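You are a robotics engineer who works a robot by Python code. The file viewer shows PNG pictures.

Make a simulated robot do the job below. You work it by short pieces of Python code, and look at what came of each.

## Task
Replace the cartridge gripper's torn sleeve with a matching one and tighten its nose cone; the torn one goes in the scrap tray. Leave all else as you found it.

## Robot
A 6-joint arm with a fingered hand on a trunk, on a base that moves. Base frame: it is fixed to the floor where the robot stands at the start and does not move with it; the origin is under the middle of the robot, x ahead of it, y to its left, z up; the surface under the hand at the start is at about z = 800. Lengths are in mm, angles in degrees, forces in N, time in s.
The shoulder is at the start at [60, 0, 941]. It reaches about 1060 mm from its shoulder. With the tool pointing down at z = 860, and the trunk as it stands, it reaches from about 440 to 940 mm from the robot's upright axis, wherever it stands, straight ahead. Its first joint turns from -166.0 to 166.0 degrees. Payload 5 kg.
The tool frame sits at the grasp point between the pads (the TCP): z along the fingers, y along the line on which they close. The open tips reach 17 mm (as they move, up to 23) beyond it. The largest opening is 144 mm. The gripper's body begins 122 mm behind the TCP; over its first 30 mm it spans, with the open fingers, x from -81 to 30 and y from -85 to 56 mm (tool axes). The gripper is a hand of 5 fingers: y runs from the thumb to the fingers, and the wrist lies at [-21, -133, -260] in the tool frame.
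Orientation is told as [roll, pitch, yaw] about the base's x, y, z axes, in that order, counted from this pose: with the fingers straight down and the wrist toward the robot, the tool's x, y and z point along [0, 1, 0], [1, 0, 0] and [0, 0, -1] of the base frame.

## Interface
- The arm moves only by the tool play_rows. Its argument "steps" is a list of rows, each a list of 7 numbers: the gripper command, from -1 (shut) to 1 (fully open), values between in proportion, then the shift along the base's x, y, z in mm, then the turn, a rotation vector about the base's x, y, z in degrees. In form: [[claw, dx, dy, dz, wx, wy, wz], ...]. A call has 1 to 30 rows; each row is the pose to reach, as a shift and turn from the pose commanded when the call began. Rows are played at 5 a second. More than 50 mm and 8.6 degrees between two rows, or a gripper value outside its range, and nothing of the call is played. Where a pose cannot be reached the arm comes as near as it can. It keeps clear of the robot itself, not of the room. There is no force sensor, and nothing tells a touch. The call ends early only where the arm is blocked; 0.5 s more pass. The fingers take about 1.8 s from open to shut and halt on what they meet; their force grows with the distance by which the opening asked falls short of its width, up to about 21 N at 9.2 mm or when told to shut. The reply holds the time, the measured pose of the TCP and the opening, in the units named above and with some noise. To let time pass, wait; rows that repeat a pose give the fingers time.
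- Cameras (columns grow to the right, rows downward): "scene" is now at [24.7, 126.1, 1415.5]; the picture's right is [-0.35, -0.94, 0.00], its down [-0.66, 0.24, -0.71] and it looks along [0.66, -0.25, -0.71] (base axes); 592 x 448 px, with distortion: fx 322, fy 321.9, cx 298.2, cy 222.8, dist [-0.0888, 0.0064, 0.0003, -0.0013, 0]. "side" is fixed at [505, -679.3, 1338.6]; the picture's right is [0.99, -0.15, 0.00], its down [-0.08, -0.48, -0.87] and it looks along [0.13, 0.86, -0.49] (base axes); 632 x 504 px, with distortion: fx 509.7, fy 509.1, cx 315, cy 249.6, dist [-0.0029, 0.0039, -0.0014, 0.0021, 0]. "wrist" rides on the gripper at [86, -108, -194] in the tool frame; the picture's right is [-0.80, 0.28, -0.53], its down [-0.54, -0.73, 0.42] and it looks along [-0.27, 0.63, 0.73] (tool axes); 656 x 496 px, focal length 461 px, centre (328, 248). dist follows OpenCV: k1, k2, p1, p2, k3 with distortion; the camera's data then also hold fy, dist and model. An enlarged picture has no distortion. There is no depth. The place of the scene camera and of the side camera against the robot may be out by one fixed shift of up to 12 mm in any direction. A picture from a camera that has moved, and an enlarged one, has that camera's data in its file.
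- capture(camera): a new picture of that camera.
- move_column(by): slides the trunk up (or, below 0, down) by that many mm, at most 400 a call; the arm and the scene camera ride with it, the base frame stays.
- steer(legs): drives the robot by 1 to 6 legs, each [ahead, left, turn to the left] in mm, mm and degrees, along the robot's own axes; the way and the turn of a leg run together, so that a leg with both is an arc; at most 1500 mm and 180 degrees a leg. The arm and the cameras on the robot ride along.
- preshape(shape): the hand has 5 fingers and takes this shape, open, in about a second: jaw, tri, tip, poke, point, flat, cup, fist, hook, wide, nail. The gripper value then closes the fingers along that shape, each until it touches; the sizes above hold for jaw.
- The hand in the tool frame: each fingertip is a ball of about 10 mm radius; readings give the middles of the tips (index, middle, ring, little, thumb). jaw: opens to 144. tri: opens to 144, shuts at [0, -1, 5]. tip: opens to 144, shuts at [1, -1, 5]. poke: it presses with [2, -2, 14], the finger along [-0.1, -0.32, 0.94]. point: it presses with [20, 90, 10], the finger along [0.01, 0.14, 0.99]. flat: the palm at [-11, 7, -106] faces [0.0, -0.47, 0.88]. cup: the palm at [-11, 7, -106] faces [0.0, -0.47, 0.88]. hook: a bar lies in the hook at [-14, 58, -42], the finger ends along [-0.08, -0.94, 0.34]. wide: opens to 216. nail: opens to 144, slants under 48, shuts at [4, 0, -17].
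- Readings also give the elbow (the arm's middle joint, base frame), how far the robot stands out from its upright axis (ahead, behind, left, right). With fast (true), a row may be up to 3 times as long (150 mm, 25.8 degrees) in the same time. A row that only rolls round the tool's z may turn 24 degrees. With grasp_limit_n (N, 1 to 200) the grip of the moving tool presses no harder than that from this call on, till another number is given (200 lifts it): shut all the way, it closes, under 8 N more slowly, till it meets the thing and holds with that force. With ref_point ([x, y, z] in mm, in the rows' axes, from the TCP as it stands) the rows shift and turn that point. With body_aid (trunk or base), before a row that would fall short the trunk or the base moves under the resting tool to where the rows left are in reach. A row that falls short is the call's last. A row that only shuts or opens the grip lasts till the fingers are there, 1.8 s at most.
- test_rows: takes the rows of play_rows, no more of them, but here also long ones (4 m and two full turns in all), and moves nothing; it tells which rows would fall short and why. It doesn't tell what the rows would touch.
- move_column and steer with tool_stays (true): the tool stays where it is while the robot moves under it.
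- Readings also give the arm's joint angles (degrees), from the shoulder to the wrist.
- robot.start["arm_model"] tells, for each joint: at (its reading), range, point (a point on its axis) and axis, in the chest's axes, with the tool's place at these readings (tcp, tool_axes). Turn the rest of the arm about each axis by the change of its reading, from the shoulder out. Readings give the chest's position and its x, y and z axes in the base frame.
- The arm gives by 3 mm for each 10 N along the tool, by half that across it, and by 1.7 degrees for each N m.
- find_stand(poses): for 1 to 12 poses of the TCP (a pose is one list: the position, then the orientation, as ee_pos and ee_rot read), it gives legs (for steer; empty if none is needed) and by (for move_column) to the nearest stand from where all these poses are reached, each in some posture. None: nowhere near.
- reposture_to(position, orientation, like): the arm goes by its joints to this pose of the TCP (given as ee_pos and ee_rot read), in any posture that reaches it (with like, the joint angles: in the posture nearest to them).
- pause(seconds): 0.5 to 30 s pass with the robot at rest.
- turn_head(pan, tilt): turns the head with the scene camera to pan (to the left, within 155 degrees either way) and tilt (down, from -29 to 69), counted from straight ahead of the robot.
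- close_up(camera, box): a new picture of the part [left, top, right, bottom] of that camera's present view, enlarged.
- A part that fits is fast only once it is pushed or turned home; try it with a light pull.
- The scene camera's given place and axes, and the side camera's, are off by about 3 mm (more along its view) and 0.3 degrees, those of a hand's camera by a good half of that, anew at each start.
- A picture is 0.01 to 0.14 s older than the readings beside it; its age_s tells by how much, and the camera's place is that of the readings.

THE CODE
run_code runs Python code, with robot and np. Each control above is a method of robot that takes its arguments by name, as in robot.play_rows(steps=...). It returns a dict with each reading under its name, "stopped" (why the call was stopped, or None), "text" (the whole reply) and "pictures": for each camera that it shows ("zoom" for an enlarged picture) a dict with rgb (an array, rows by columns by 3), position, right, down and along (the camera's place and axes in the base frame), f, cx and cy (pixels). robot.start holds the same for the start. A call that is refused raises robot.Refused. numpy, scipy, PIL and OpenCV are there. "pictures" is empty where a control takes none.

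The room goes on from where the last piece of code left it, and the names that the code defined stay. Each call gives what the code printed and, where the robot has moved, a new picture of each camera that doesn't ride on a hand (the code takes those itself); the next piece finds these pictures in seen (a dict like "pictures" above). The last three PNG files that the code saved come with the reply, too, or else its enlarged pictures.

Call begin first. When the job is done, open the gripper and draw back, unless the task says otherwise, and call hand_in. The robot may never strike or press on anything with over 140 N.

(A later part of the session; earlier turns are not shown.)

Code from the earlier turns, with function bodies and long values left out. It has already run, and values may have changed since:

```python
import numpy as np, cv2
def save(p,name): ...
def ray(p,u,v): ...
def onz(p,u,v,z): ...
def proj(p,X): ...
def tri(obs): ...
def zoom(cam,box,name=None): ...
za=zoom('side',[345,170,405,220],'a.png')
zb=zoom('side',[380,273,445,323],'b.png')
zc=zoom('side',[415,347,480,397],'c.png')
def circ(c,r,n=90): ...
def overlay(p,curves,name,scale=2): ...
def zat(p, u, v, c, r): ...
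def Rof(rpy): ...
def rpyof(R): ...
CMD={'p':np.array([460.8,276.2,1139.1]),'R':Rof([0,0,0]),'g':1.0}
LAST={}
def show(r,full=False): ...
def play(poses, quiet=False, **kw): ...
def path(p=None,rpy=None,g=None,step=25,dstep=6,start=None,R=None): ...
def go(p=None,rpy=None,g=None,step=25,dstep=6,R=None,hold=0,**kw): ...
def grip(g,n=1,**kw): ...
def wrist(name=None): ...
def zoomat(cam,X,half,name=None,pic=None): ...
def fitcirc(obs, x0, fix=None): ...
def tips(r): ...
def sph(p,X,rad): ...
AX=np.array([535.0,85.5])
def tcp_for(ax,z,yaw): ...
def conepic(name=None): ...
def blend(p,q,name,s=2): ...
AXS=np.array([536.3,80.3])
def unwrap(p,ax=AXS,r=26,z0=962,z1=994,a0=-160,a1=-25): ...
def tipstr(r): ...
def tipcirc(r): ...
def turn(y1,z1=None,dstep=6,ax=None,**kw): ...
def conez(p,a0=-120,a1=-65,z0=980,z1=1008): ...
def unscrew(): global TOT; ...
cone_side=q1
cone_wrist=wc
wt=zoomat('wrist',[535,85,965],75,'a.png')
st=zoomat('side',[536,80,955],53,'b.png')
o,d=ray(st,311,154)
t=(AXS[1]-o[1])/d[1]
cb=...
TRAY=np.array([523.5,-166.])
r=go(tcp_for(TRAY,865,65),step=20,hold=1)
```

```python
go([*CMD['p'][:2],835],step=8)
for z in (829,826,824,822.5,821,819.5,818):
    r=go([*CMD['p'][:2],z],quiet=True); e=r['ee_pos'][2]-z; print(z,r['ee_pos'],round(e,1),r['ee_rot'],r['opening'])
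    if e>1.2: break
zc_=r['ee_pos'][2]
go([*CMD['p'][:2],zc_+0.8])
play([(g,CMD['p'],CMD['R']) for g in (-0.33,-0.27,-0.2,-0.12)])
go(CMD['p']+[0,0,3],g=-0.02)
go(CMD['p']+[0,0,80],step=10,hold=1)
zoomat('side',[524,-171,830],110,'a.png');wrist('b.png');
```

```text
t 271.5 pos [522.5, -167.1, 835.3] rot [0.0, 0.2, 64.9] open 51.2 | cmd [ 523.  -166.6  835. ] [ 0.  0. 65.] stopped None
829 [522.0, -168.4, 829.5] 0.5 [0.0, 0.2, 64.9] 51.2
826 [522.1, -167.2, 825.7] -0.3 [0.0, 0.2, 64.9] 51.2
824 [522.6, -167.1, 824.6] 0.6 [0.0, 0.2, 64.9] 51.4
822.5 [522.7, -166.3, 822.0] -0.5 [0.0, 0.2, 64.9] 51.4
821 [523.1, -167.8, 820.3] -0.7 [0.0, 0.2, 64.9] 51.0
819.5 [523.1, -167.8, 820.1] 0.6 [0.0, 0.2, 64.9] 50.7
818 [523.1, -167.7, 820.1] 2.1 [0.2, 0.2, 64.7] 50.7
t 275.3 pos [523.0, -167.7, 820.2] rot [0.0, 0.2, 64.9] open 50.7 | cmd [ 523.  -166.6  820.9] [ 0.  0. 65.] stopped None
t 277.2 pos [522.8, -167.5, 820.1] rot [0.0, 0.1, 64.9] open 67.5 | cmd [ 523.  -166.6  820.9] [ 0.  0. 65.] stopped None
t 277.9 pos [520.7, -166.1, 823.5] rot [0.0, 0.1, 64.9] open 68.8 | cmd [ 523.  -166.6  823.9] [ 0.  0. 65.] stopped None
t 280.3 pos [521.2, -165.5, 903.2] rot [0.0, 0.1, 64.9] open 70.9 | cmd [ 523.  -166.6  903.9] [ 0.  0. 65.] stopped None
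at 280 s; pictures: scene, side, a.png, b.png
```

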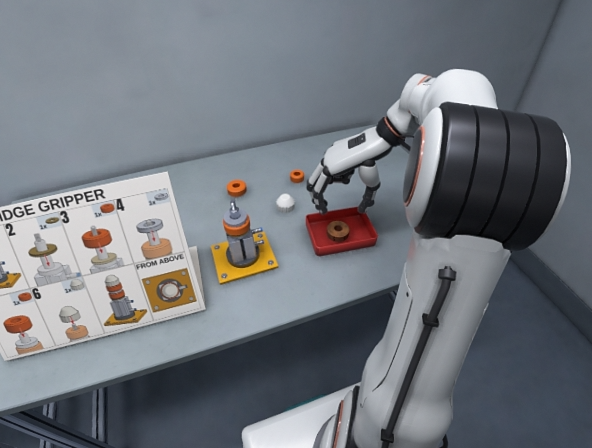

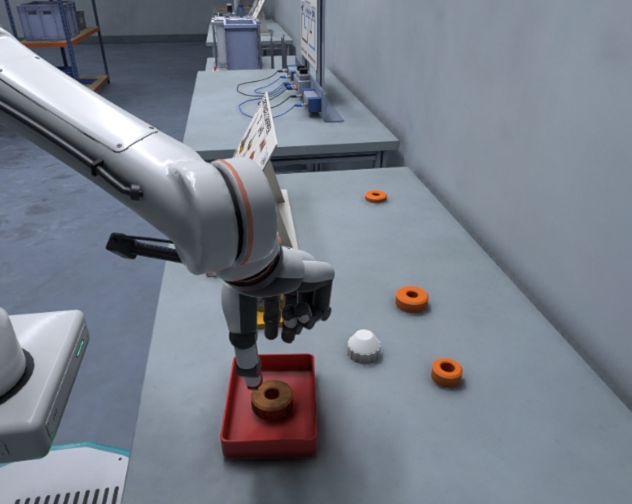

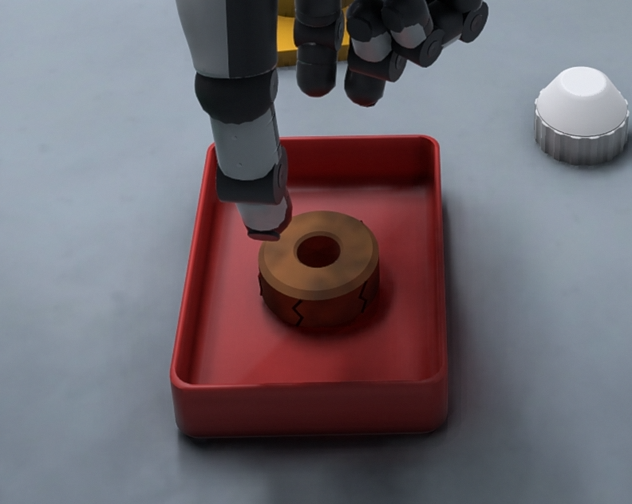

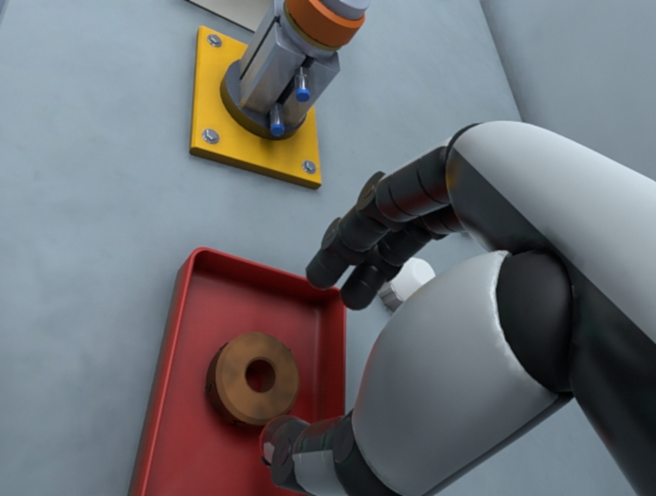

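```python
go([*CMD['p'][:2],1040],step=25)
SP=np.array([791,44.5])
go(tcp_for(SP,1040,20),[0,0,20],g=0.2,step=22)
sh_side=zoomat('side',[536,80,955],53,'b.png')
r=go(tcp_for(SP,880,20),step=20,hold=2)
ws=zoomat('wrist',[*SP,820],90,'a.png')
```

```text
t 282.0 pos [522.5, -165.5, 1038.4] rot [-0.1, 0.1, 64.9] open 70.9 | cmd [ 523.  -166.6 1040. ] [ 0.  0. 65.] stopped None
t 286.6 pos [788.1, 43.7, 1040.5] rot [0.0, 0.1, 20.2] open 83.6 | cmd [ 790.2   44.4 1040. ] [ 0.  0. 20.] stopped None
t 288.6 pos [789.7, 42.6, 880.6] rot [0.1, 0.2, 20.2] open 83.6 | cmd [790.2  44.4 880. ] [ 0.  0. 20.] stopped None
at 289 s; pictures: scene, side, b.png, a.png
```

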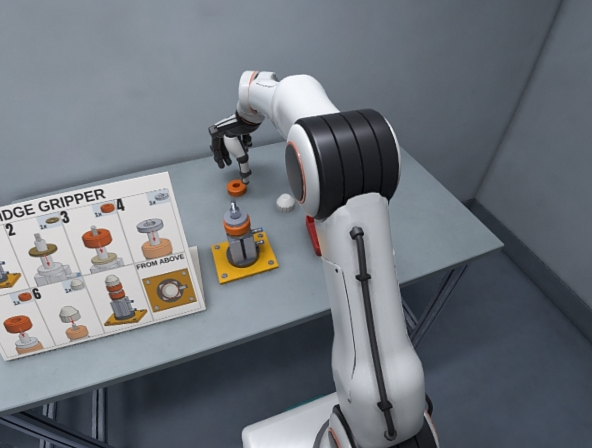

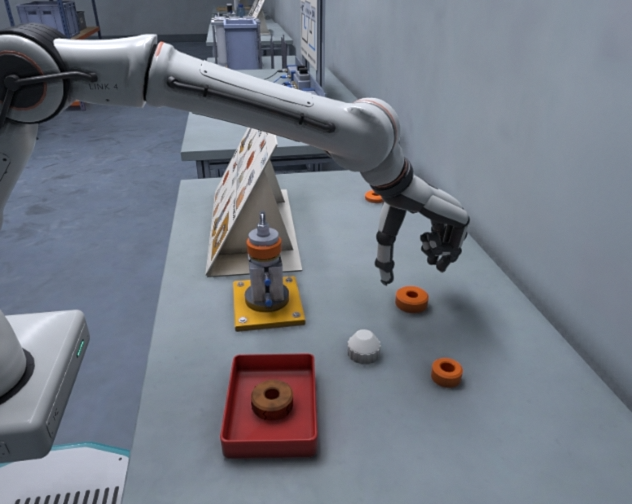

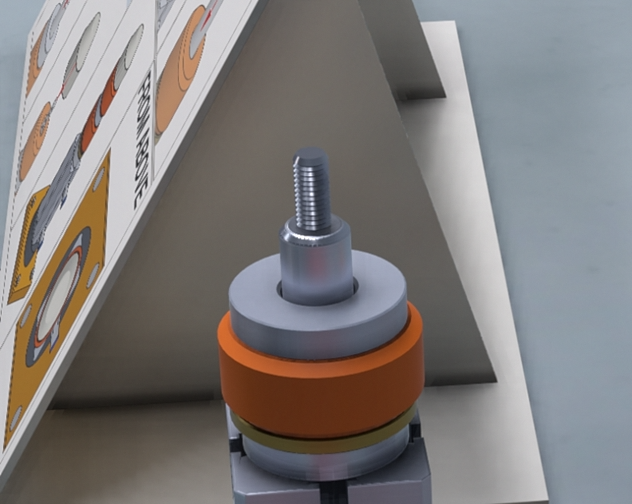

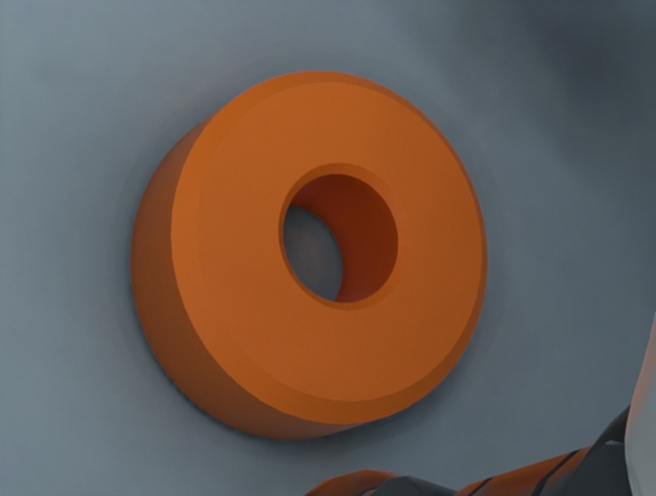

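```python
co=fitcirc([(ws,[(171,230),(180,170),(215,115),(320,71),(430,112),(487,250),(450,370),(345,423),(250,392),(190,320)])],[791,44,821.5,29],fix=[2]); print(co)
cb_=fitcirc([(ws,[(283,235),(297,192),(335,174),(378,190),(398,240),(380,287),(343,302),(302,283)])],[791,44,822.5,10],fix=[2]); print(cb_)
SP=(co[0][:2]+cb_[0][:2])/2+Rof([0,0,20])[:2,:2]@np.array([0.8,0.4]); print(SP)
go(tcp_for(SP,835,20),step=10)
def settle(p,tol=0.7,n=4):
    # bring the measured position onto p
    p=np.array(p,float)
    for k in range(n):
        r=LAST['r']; e=p-np.array(r['ee_pos'])
        if np.abs(e).max()<tol: break
        go(CMD['p']+np.clip(e,-3,3)*0.8,quiet=True)
    show(LAST['r']); return LAST['r']
go(tcp_for(SP,820,20),g=0.0,step=5); settle(tcp_for(SP,820,20))
grip(-0.1,1)
r=grip(-1,4,grasp_limit_n=8); print(tipstr(r),tipcirc(r))
zoomat('side',[792,39,820],53,'a.png');zoomat('wrist',[*SP,820],130,'b.png');
```

```text
(array([792.85,  44.72, 821.5 ,  29.01]), np.float64(0.3))
(array([792.97,  44.56, 822.5 ,  10.56]), np.float64(0.12))
[793.01226093  45.52856215]
t 290.1 pos [791.1, 45.3, 835.4] rot [0.1, 0.2, 20.2] open 83.6 | cmd [792.2  45.4 835. ] [ 0.  0. 20.] stopped None
t 291.1 pos [790.3, 46.3, 821.1] rot [0.0, 0.2, 20.2] open 69.4 | cmd [792.2  45.4 820. ] [ 0.  0. 20.] stopped None
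t 293.6 pos [789.7, 45.5, 819.8] rot [0.0, 0.1, 20.2] open 72.0 | cmd [792.2  45.  818.3] [ 0.  0. 20.] stopped None
t 294.7 pos [789.8, 45.5, 820.0] rot [0.0, 0.2, 20.2] open 63.8 | cmd [792.2  45.  818.3] [ 0.  0. 20.] stopped None
t 296.7 pos [789.8, 45.5, 819.9] rot [0.0, 0.2, 20.2] open 50.7 | cmd [792.2  45.  818.3] [ 0.  0. 20.] stopped None
[[11.9, 34.7, 6.9], [-12.8, 35.2, 4.9], [0.5, -36.7, 3.7]] (array([-1.2,  0.2]), 36.9, array([790.3,  44.5, 814.9]))
at 297 s; pictures: scene, side, a.png, b.png
```

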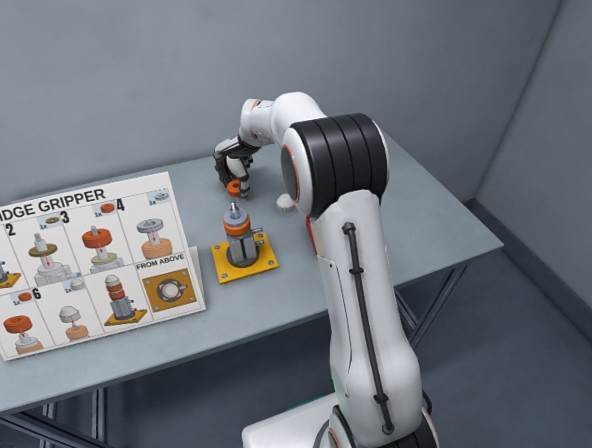

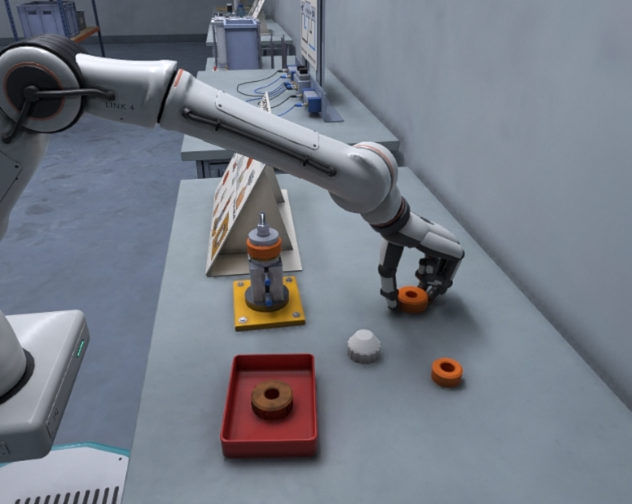

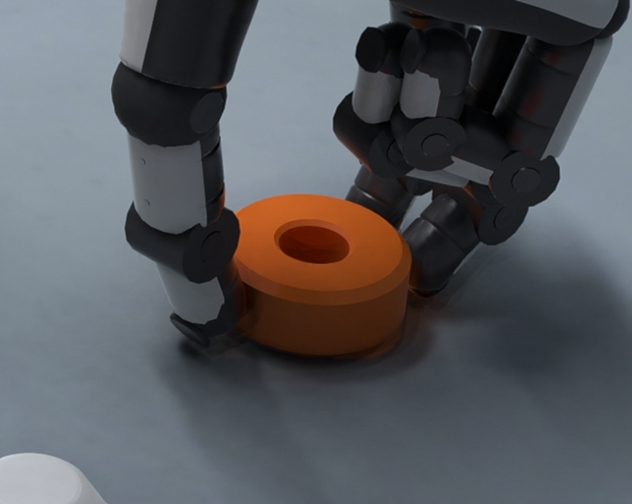

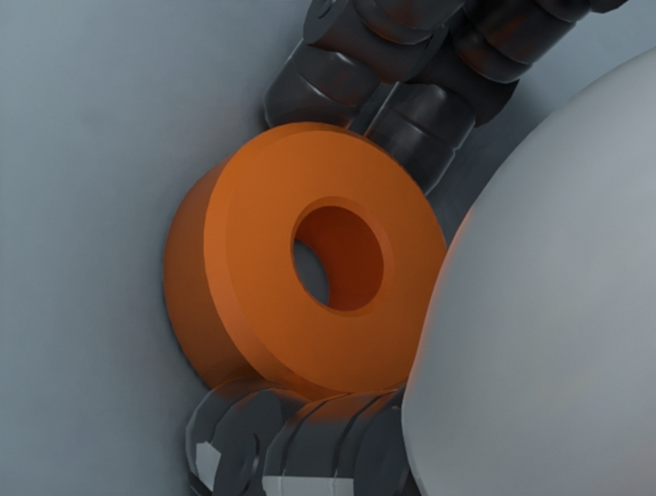

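```python
go(CMD['p']+[0,0,20],step=4)
go([*CMD['p'][:2],1045],step=20)
go(tcp_for(AX,1045,0),[0,0,0],step=18)
r=go(tcp_for(AX,1015,0),step=8,hold=1); print(tipcirc(r))
s1=zoomat('side',[536,80,985],53,'a.png'); w1=zoomat('wrist',[*AX,1000],110,'b.png'); c1=zoomat('scene',[536,80,985],49,'c.png')
```

```text
t 298.0 pos [790.6, 45.4, 839.1] rot [0.0, 0.1, 20.2] open 50.6 | cmd [792.2  45.  838.3] [ 0.  0. 20.] stopped None
t 300.6 pos [791.0, 43.8, 1044.1] rot [0.0, 0.1, 20.2] open 50.7 | cmd [ 792.2   45.  1045. ] [ 0.  0. 20.] stopped None
t 305.0 pos [529.5, 86.4, 1044.6] rot [-0.2, 0.2, 0.0] open 50.7 | cmd [ 534.2   85.7 1045. ] [ 0.  0. -0.] stopped None
t 306.3 pos [533.4, 85.4, 1015.3] rot [-0.2, 0.2, 0.0] open 49.7 | cmd [ 534.2   85.7 1015. ] [ 0.  0. -0.] stopped None
(array([-1.7,  0.3]), 37.1, array([ 533.7,   83.7, 1010.3]))
at 306 s; pictures: scene, side, a.png, b.png, c.png
```

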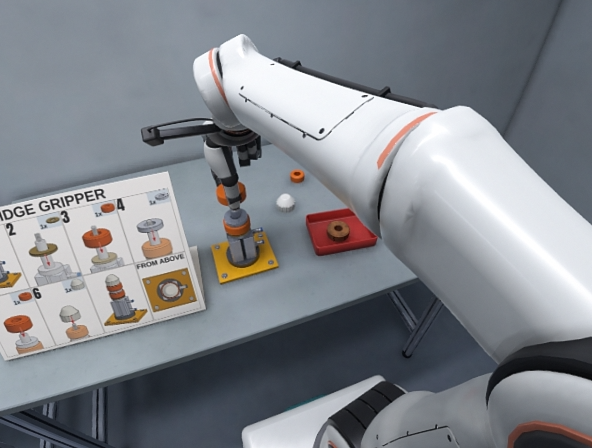

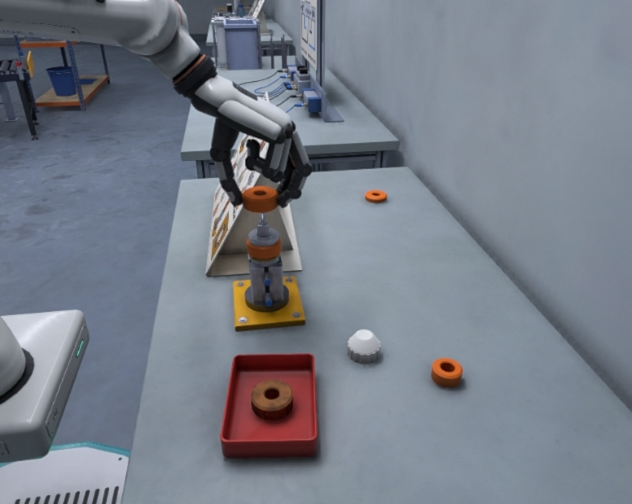

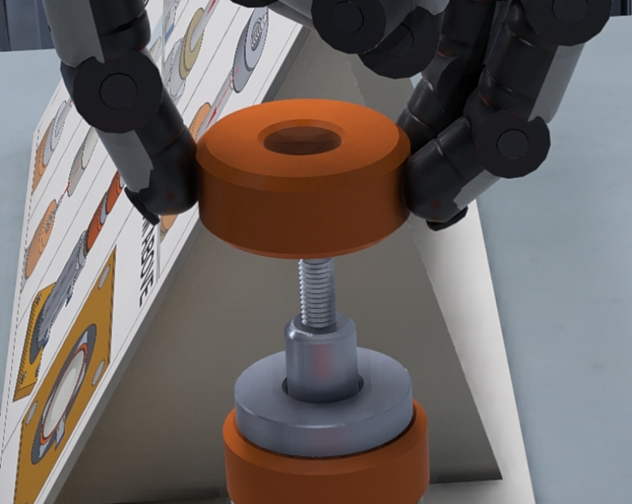

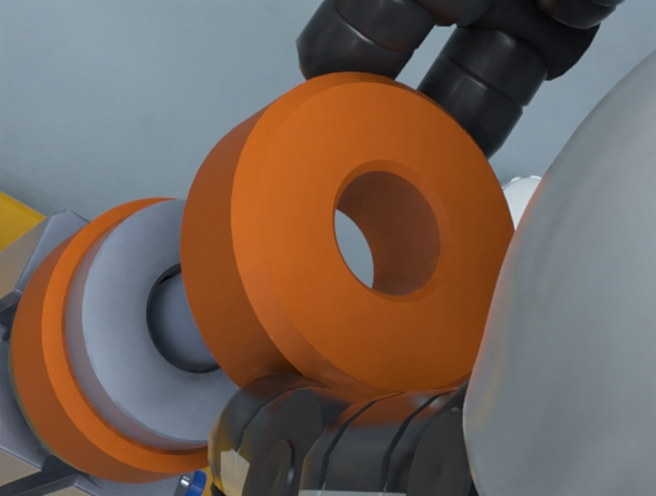

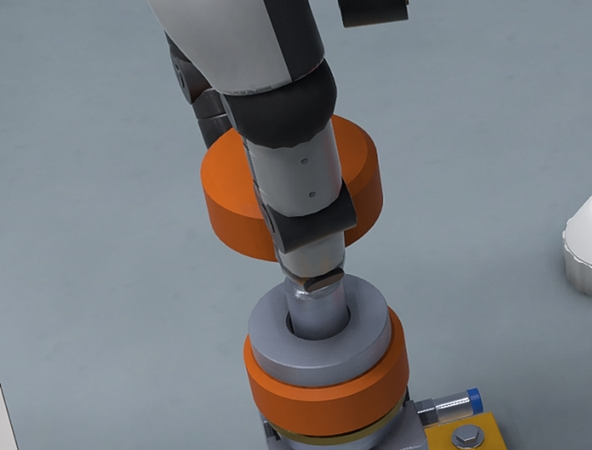

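```python
def offs(p,uv,z,uvref,zref):
    a=onz(p,*uv,z); b=onz(p,*uvref,zref); return a.round(1),b.round(1),(a-b).round(1)
print('side',offs(s1,(302,136),1019.3,(321,328),964))
print('scene sleeve',fitcirc([(c1,[(201,175),(208,152),(232,128),(333,114),(362,128),(378,160),(370,185),(250,215),(215,200)])],[535,80,1017,29],fix=[2]))
print('scene spacer',fitcirc([(c1,[(248,330),(256,303),(283,281),(360,280),(387,315),(372,350),(320,371),(270,360)])],[535,80,943,25],fix=[2]))
print('wrist bore',fitcirc([(w1,[(334,218),(348,184),(380,171),(420,190),(440,240),(428,281),(395,296),(352,270)])],[535,85,1018,10],fix=[2]))
print('wrist outer',fitcirc([(w1,[(231,210),(240,155),(270,103),(350,72),(440,108),(505,205),(390,393),(300,365),(250,295)])],[535,85,1017,29],fix=[2]))
print('wrist spacer',fitcirc([(w1,[(82,320),(90,270),(125,220),(175,200),(95,375),(140,425),(200,442)])],[535,85,943.5,25],fix=[2]))
overlay(s1,[circ([*AXS,1019.3],26.5),circ([*AXS,1016.7],29),circ([*AXS,998],29),circ([*AXS,943],25),circ([*AXS,1019.3],12)],'a.png')
AXC=np.array([535.8,79.3])
overlay(c1,[circ([*AXC,1016.7],29),circ([*AXC,998],29),circ([*AXC,943],25),circ([*AXC,931.5],29)],'b.png')
```

```text
side (array([ 534.1,   80.1, 1019.3]), array([536.1,  75.2, 964. ]), array([-2. ,  4.9, 55.3]))
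scene sleeve (array([ 530.55,   79.39, 1017.  ,   28.59]), np.float64(0.54))
scene spacer (array([533.41,  79.94, 943.  ,  25.1 ]), np.float64(0.61))
wrist bore (array([ 534.07,   83.55, 1018.  ,   10.71]), np.float64(0.11))
wrist outer (array([ 534.52,   85.12, 1017.  ,   28.11]), np.float64(0.38))
wrist spacer (array([535.22,  84.75, 943.5 ,  25.06]), np.float64(0.09))
at 306 s; pictures: a.png, b.png
```

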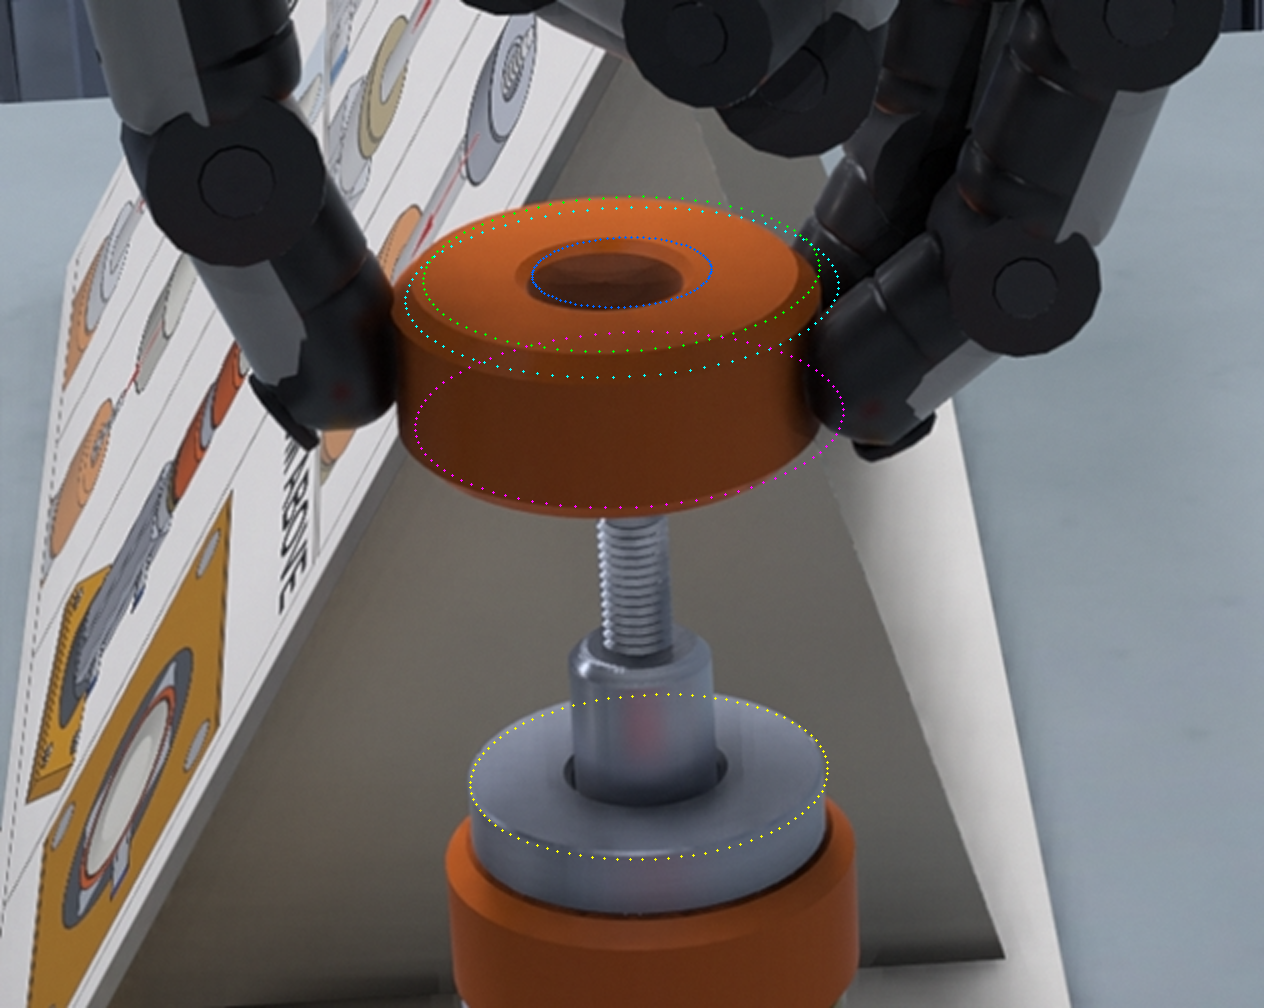

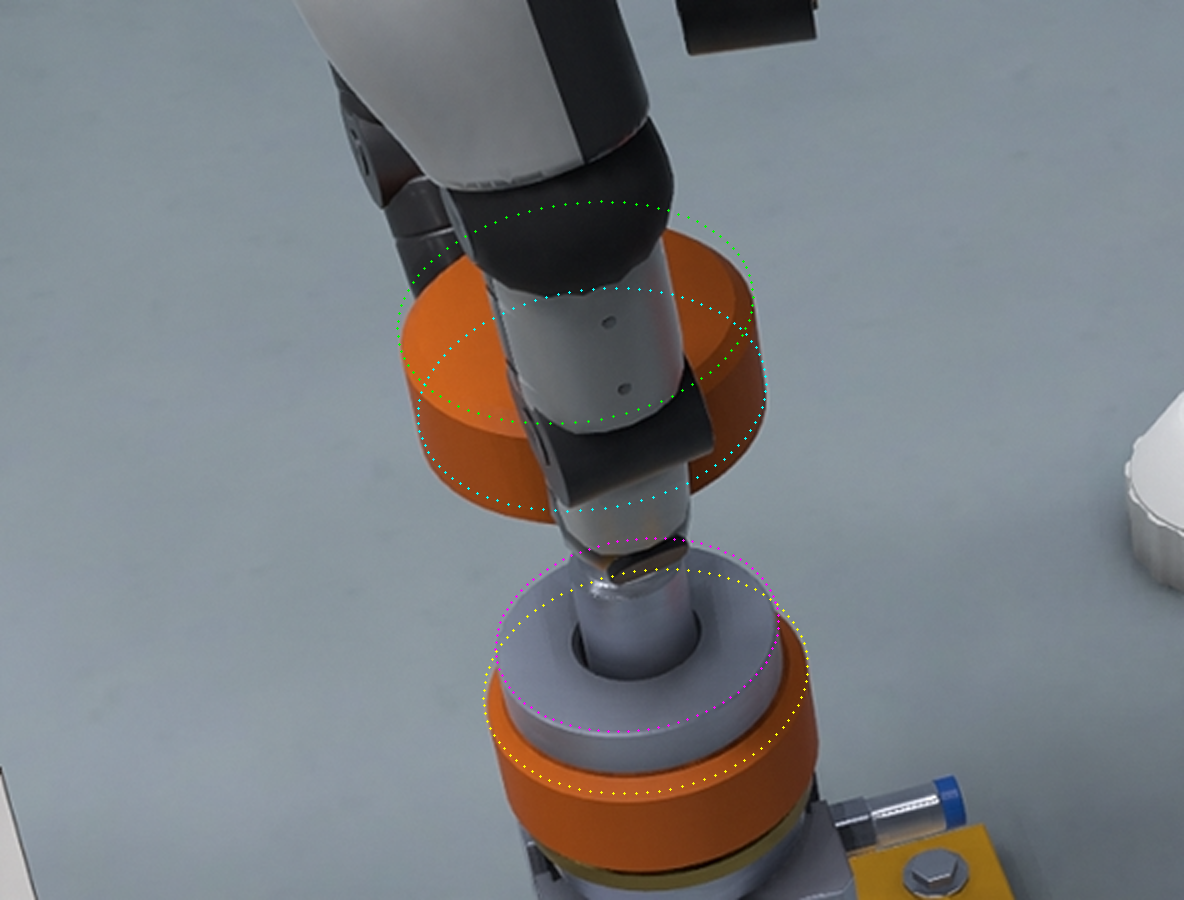

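```python
T0=np.array([535.5,85.9])
go([*T0,1010],step=3)
go([*T0,988],step=3); r=settle([*T0,988],tol=0.6)
s1=zoomat('side',[536,80,970],53); w1=zoomat('wrist',[*AX,985],110,'b.png'); c1=zoomat('scene',[536,80,970],49)
zt=r['ee_pos'][2]+4
overlay(s1,[circ([*AXS,zt],26.5),circ([*AXS,zt-2.6],29),circ([*AXS,zt-21.3],29),circ([*AXS,943],25),circ([*AXS,zt],12)],'a.png')
overlay(c1,[circ([*AXC,zt-2.6],29),circ([*AXC,zt-21.3],29),circ([*AXC,943],25),circ([*AXC,931.5],29)],'c.png')
```

```text
t 306.9 pos [533.6, 86.9, 1011.1] rot [-0.2, 0.2, 0.1] open 49.7 | cmd [ 535.5   85.9 1010. ] [ 0.  0. -0.] stopped None
t 308.9 pos [535.0, 85.1, 987.3] rot [-0.2, 0.2, 0.0] open 49.7 | cmd [535.5  85.9 988. ] [ 0.  0. -0.] stopped None
t 310.8 pos [536.2, 85.8, 988.5] rot [-0.2, 0.2, 0.0] open 50.0 | cmd [536.1  85.7 989. ] [ 0.  0. -0.] stopped None
at 311 s; pictures: scene, side, b.png, a.png, c.png
```

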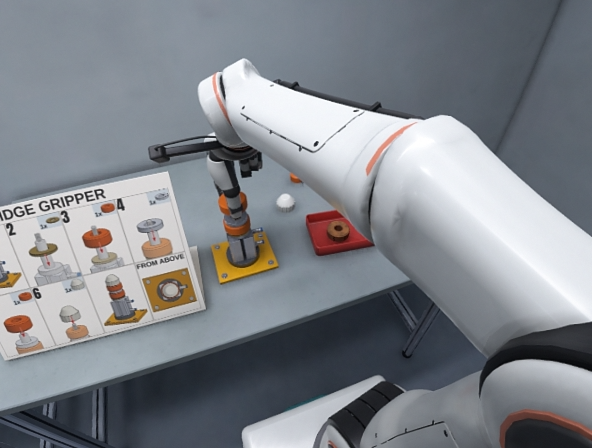

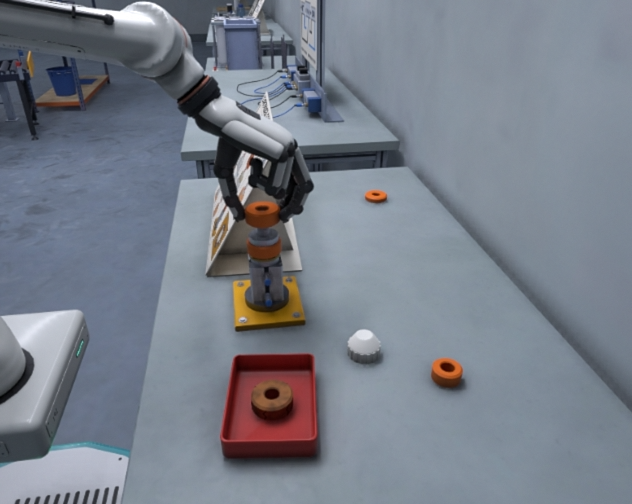

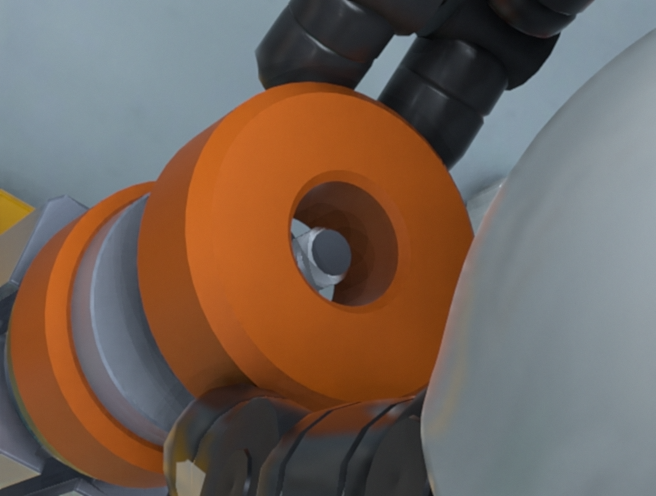

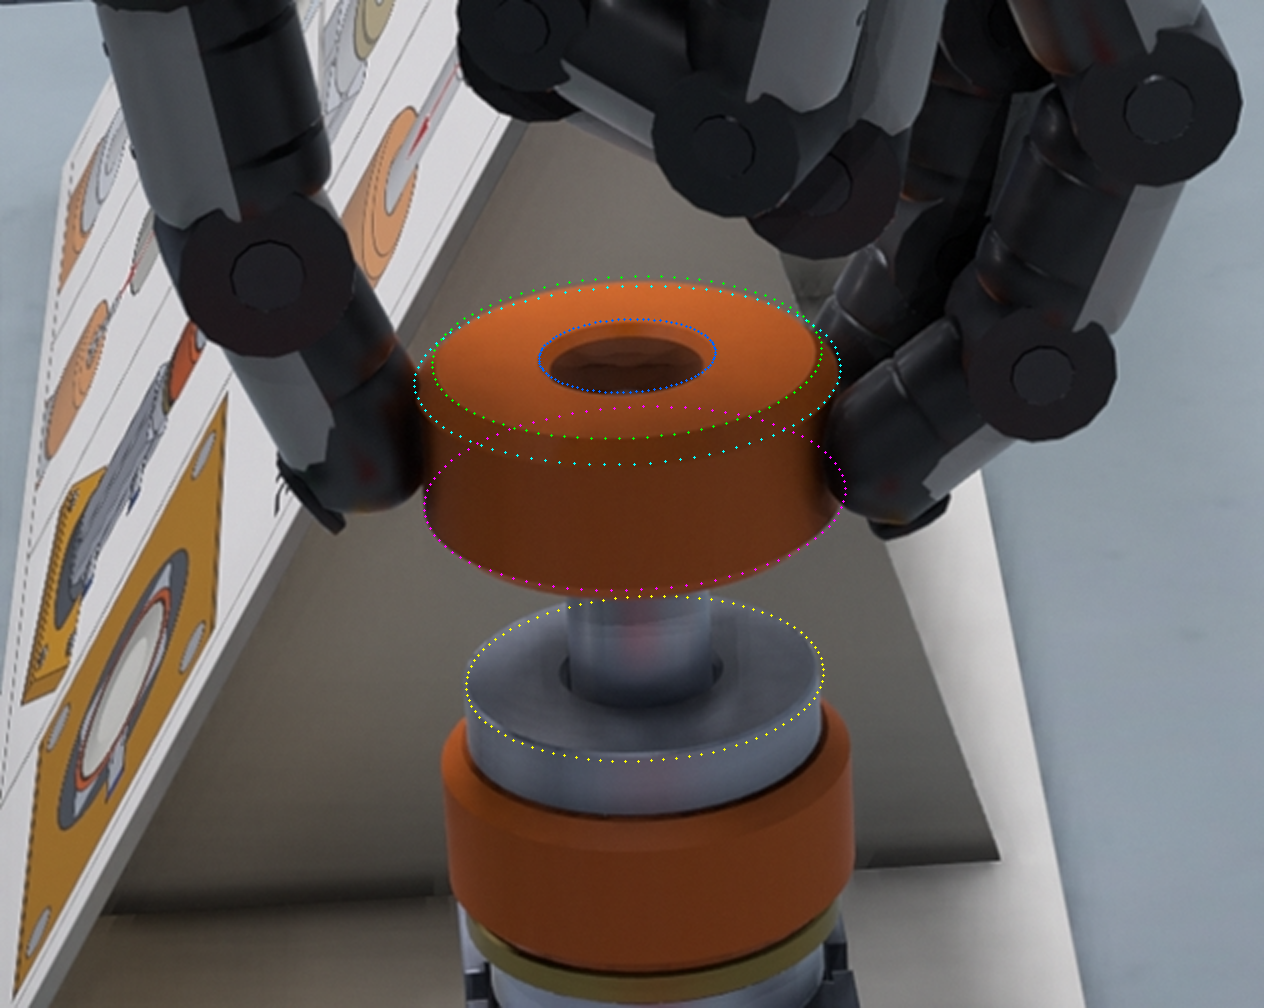

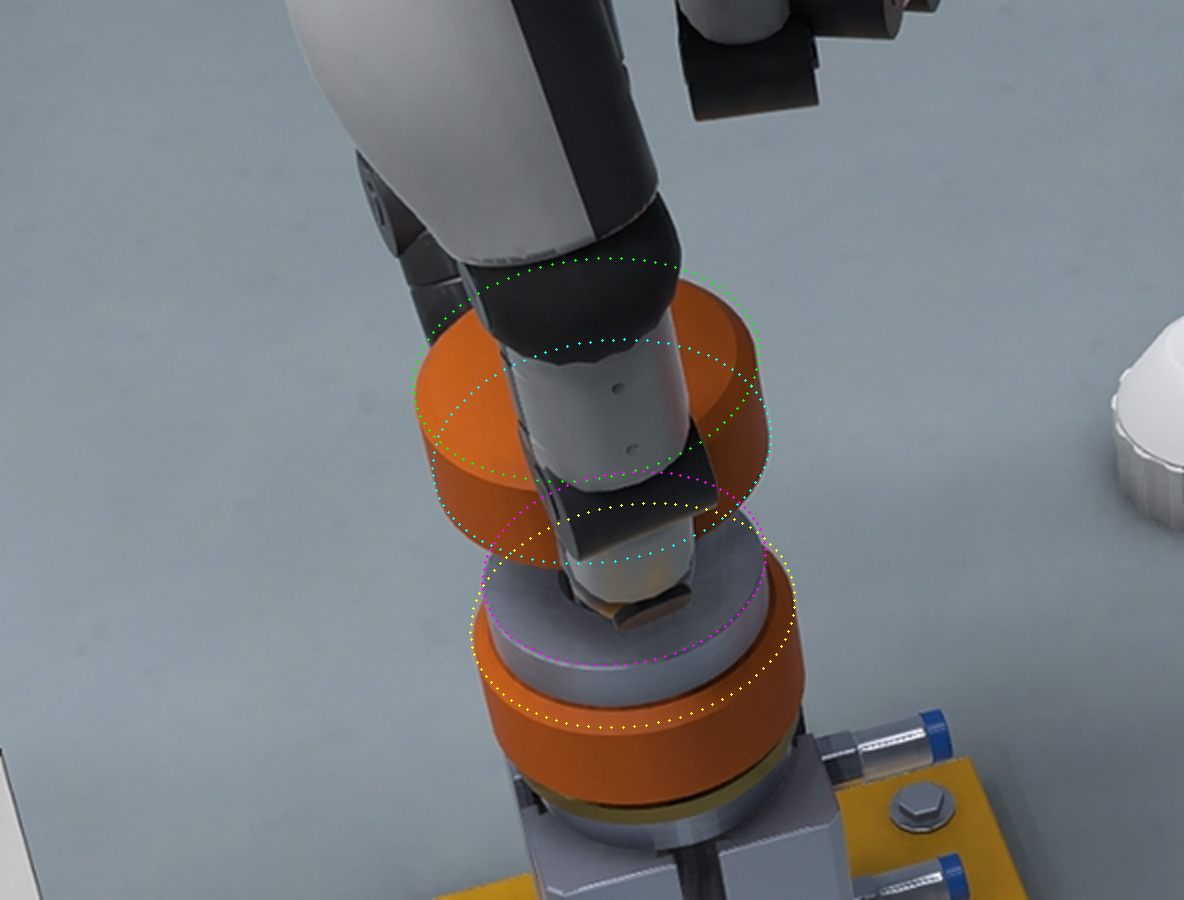

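```python
for z in (985,982,979,975,971,967,965,963.5,962,960.5):
    r=go([535.8,85.9,z],step=1.5,quiet=True); e=r['ee_pos'][2]-z; print(z,r['ee_pos'],round(e,1),r['ee_rot'],r['opening'])
    if e>2.0: break
s1=zoomat('side',[536,80,955],53,'a.png'); w1=zoomat('wrist',[*AX,965],110,'b.png')
```

```text
985 [535.2, 87.8, 983.4] -1.6 [-0.2, 0.2, 0.1] 50.0
982 [536.3, 87.5, 981.1] -0.9 [-0.2, 0.1, 0.0] 50.0
979 [534.3, 86.1, 978.4] -0.6 [-0.2, 0.2, 0.0] 50.4
975 [534.4, 87.1, 975.8] 0.8 [-0.2, 0.2, 0.0] 50.4
971 [534.7, 86.2, 970.8] -0.2 [-0.2, 0.1, 0.1] 50.4
967 [533.2, 85.7, 966.3] -0.7 [-0.2, 0.2, 0.0] 50.1
965 [535.0, 85.8, 965.3] 0.3 [-0.2, 0.2, 0.0] 50.9
963.5 [535.1, 87.4, 964.0] 0.5 [-0.2, 0.2, 0.0] 51.0
962 [535.3, 87.1, 963.6] 1.6 [-0.2, 0.1, 0.1] 51.0
960.5 [534.8, 85.8, 964.6] 4.1 [-0.2, 0.1, 0.1] 51.2
at 318 s; pictures: scene, side, a.png, b.png
```

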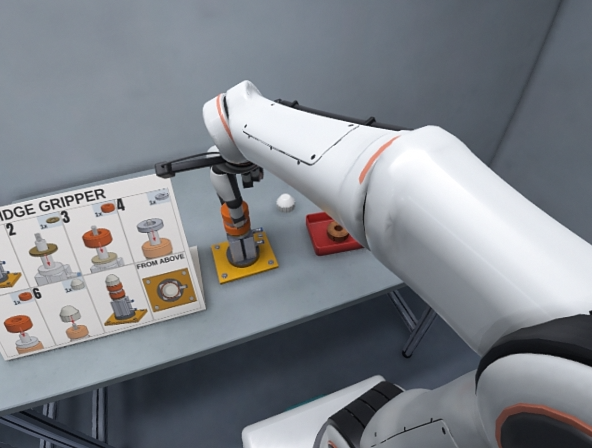

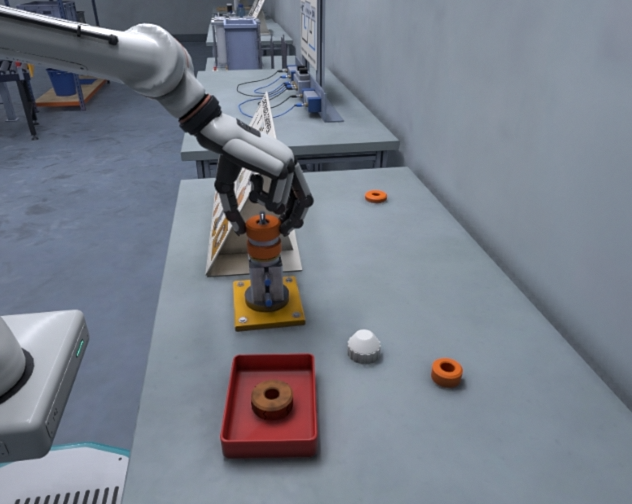

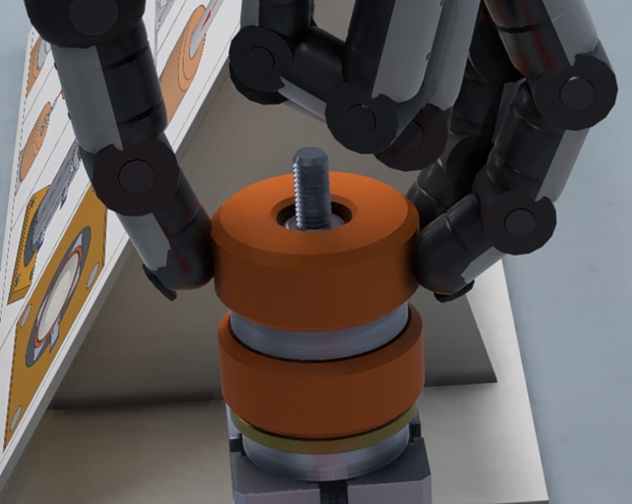

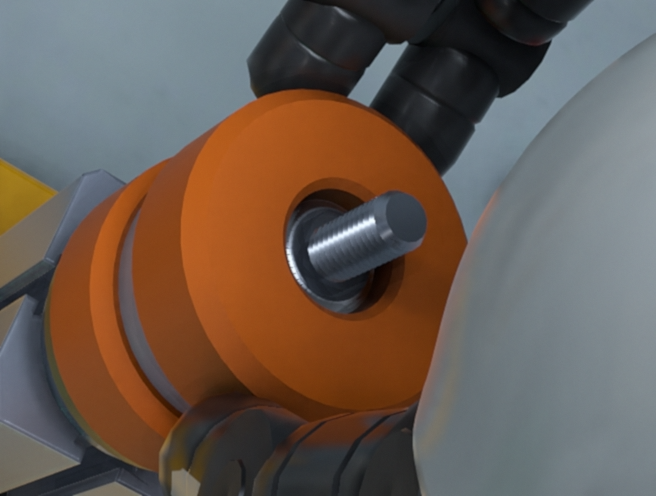

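```python
go([535.5,85.9,963.5])
play([(g,CMD['p'],CMD['R']) for g in (-0.3,-0.2,-0.1,0.05)])
go([535.5,85.9,1040],step=10)
s2=zoomat('side',[536,80,955],53); blend(st,s2,'a.png')
cw=fitcirc([(cone_wrist,[(180,240),(190,190),(215,155),(185,300),(215,355),(265,392),(295,398),(290,120)])],[680,-72,819.5,25],fix=[2]); print(cw)
cs_=fitcirc([(cone_side,[(210,258),(225,287),(262,309),(310,316),(360,306),(390,282),(397,255)])],[680,-76,819.3,25],fix=[2]); print(cs_)
CP=cw[0][:2]
go(tcp_for(CP,1040,30),[0,0,30],g=0.1,step=20)
r=go(tcp_for(CP,865,30),step=20,hold=1)
wc2=zoomat('wrist',[*CP,820],100,'b.png')
```

```text
t 319.0 pos [533.9, 85.2, 963.5] rot [-0.2, 0.2, 0.0] open 51.2 | cmd [535.5  85.9 963.5] [ 0.  0. -0.] stopped None
t 321.0 pos [533.8, 85.2, 963.7] rot [-0.2, 0.2, 0.0] open 74.9 | cmd [535.5  85.9 963.5] [ 0.  0. -0.] stopped None
t 323.0 pos [533.3, 85.7, 1040.2] rot [-0.2, 0.1, 0.0] open 75.3 | cmd [ 535.5   85.9 1040. ] [ 0.  0. -0.] stopped None
(array([676.42, -70.98, 819.5 ,  25.14]), np.float64(0.17))
(array([676.38, -75.34, 819.3 ,  24.71]), np.float64(0.22))
t 326.1 pos [674.5, -71.3, 1040.6] rot [-0.1, 0.0, 29.9] open 78.6 | cmd [ 675.6  -71.2 1040. ] [ 0.  0. 30.] stopped None
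t 328.6 pos [673.2, -71.9, 864.5] rot [-0.1, 0.0, 29.9] open 78.6 | cmd [675.6 -71.2 865. ] [ 0.  0. 30.] stopped None
at 329 s; pictures: scene, side, a.png, b.png
```

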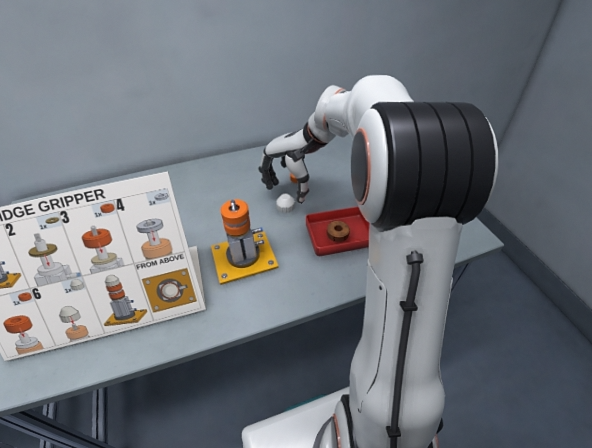

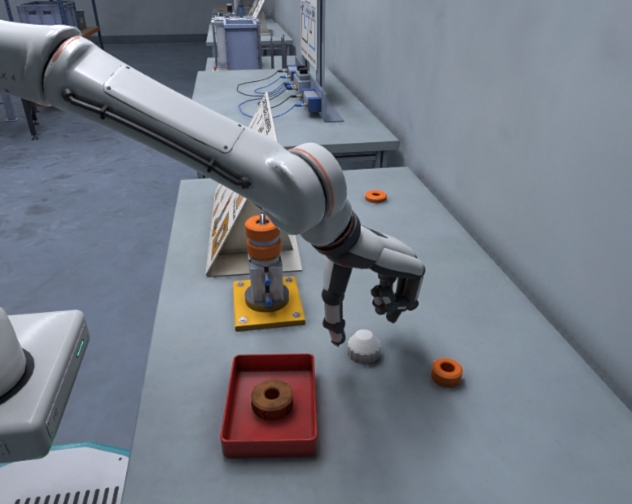

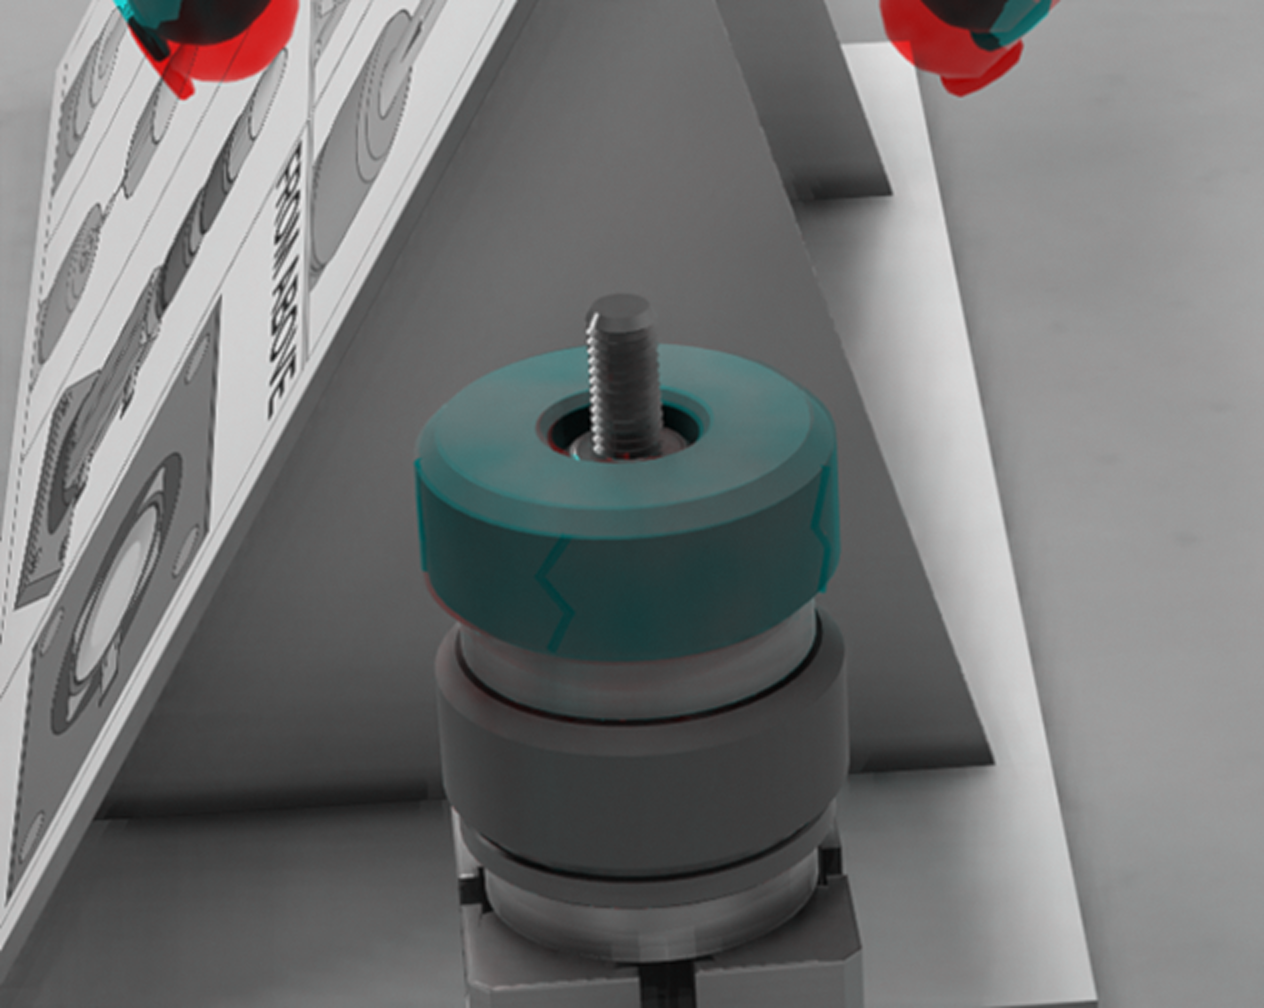

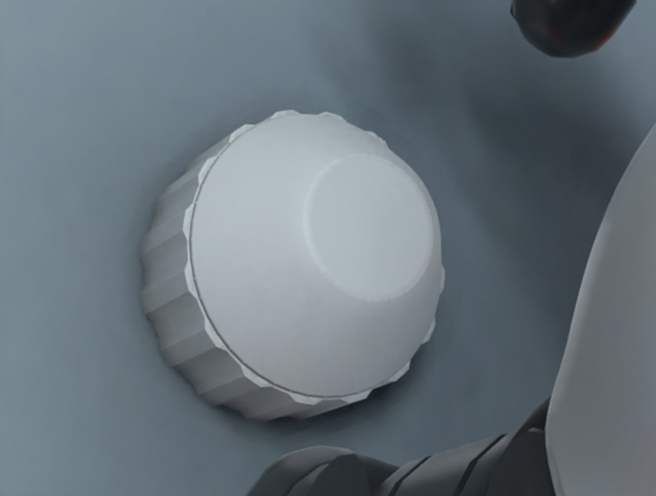

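```python
CP=np.array([675.8,-70.4])
go(tcp_for(CP,835,30),step=10,g=0.0)
go(tcp_for(CP,824,30),step=4,g=-0.1); settle(tcp_for(CP,824,30),tol=0.8,n=3)
go(CMD['p']+[0,0,-5.5],step=2,g=-0.18)
r=grip(-1,4,grasp_limit_n=8); print(tipstr(r),tipcirc(r))
zoomat('side',[680,-76,820],53,'a.png')
go(CMD['p']+[0,0,20],step=4)
r=go([*CMD['p'][:2],1045],step=20); print(tipstr(r),tipcirc(r))
go(tcp_for(AX,1045,0),[0,0,0],step=18)
r=go(tcp_for(AX,1012,0),step=6,hold=1); print(tipcirc(r))
s1=zoomat('side',[536,80,995],53,'b.png'); w1=zoomat('wrist',[*AX,1005],110,'c.png'); c1=zoomat('scene',[536,80,990],49)
```

```text
t 329.7 pos [673.2, -71.1, 834.6] rot [-0.1, 0.0, 29.9] open 70.8 | cmd [675.  -70.6 835. ] [ 0.  0. 30.] stopped None
t 330.8 pos [673.3, -71.8, 823.6] rot [-0.1, 0.0, 29.9] open 65.3 | cmd [675.  -70.6 824. ] [ 0.  0. 30.] stopped None
t 332.1 pos [675.7, -70.9, 823.6] rot [-0.1, 0.0, 29.9] open 65.4 | cmd [676.7 -70.2 824.6] [ 0.  0. 30.] stopped None
t 333.1 pos [676.3, -70.0, 818.1] rot [-0.1, 0.0, 29.9] open 58.9 | cmd [676.7 -70.2 819.1] [ 0.  0. 30.] stopped None
t 335.2 pos [676.2, -69.9, 818.1] rot [-0.1, 0.0, 29.9] open 46.3 | cmd [676.7 -70.2 819.1] [ 0.  0. 30.] stopped None
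[[12.7, 30.9, 5.6], [-11.9, 33.1, 4.9], [0.5, -33.8, 4.2]] (array([-2.4,  0.3]), 34.2, array([677.6, -71.9, 813.1]))
t 336.6 pos [674.8, -69.8, 837.6] rot [-0.1, 0.0, 29.9] open 46.3 | cmd [676.7 -70.2 839.1] [ 0.  0. 30.] stopped None
t 339.3 pos [674.8, -68.4, 1044.0] rot [-0.1, 0.0, 29.9] open 44.6 | cmd [ 676.7  -70.2 1045. ] [ 0.  0. 30.] stopped None
[[12.0, 30.5, 5.0], [-12.2, 31.5, 4.9], [-0.7, -34.0, 3.6]] (array([-1.4, -0.4]), 33.6, array([ 675.2,  -69.8, 1039. ]))
t 342.9 pos [532.5, 86.1, 1044.4] rot [-0.1, 0.2, 0.1] open 45.5 | cmd [ 534.2   85.7 1045. ] [0. 0. 0.] stopped None
t 344.6 pos [533.7, 85.8, 1012.7] rot [-0.1, 0.2, 0.1] open 45.5 | cmd [ 534.2   85.7 1012. ] [0. 0. 0.] stopped None
(array([-1.4, -0.1]), 33.4, array([ 533.6,   84.4, 1007.7]))
at 345 s; pictures: scene, side, a.png, b.png, c.png
```

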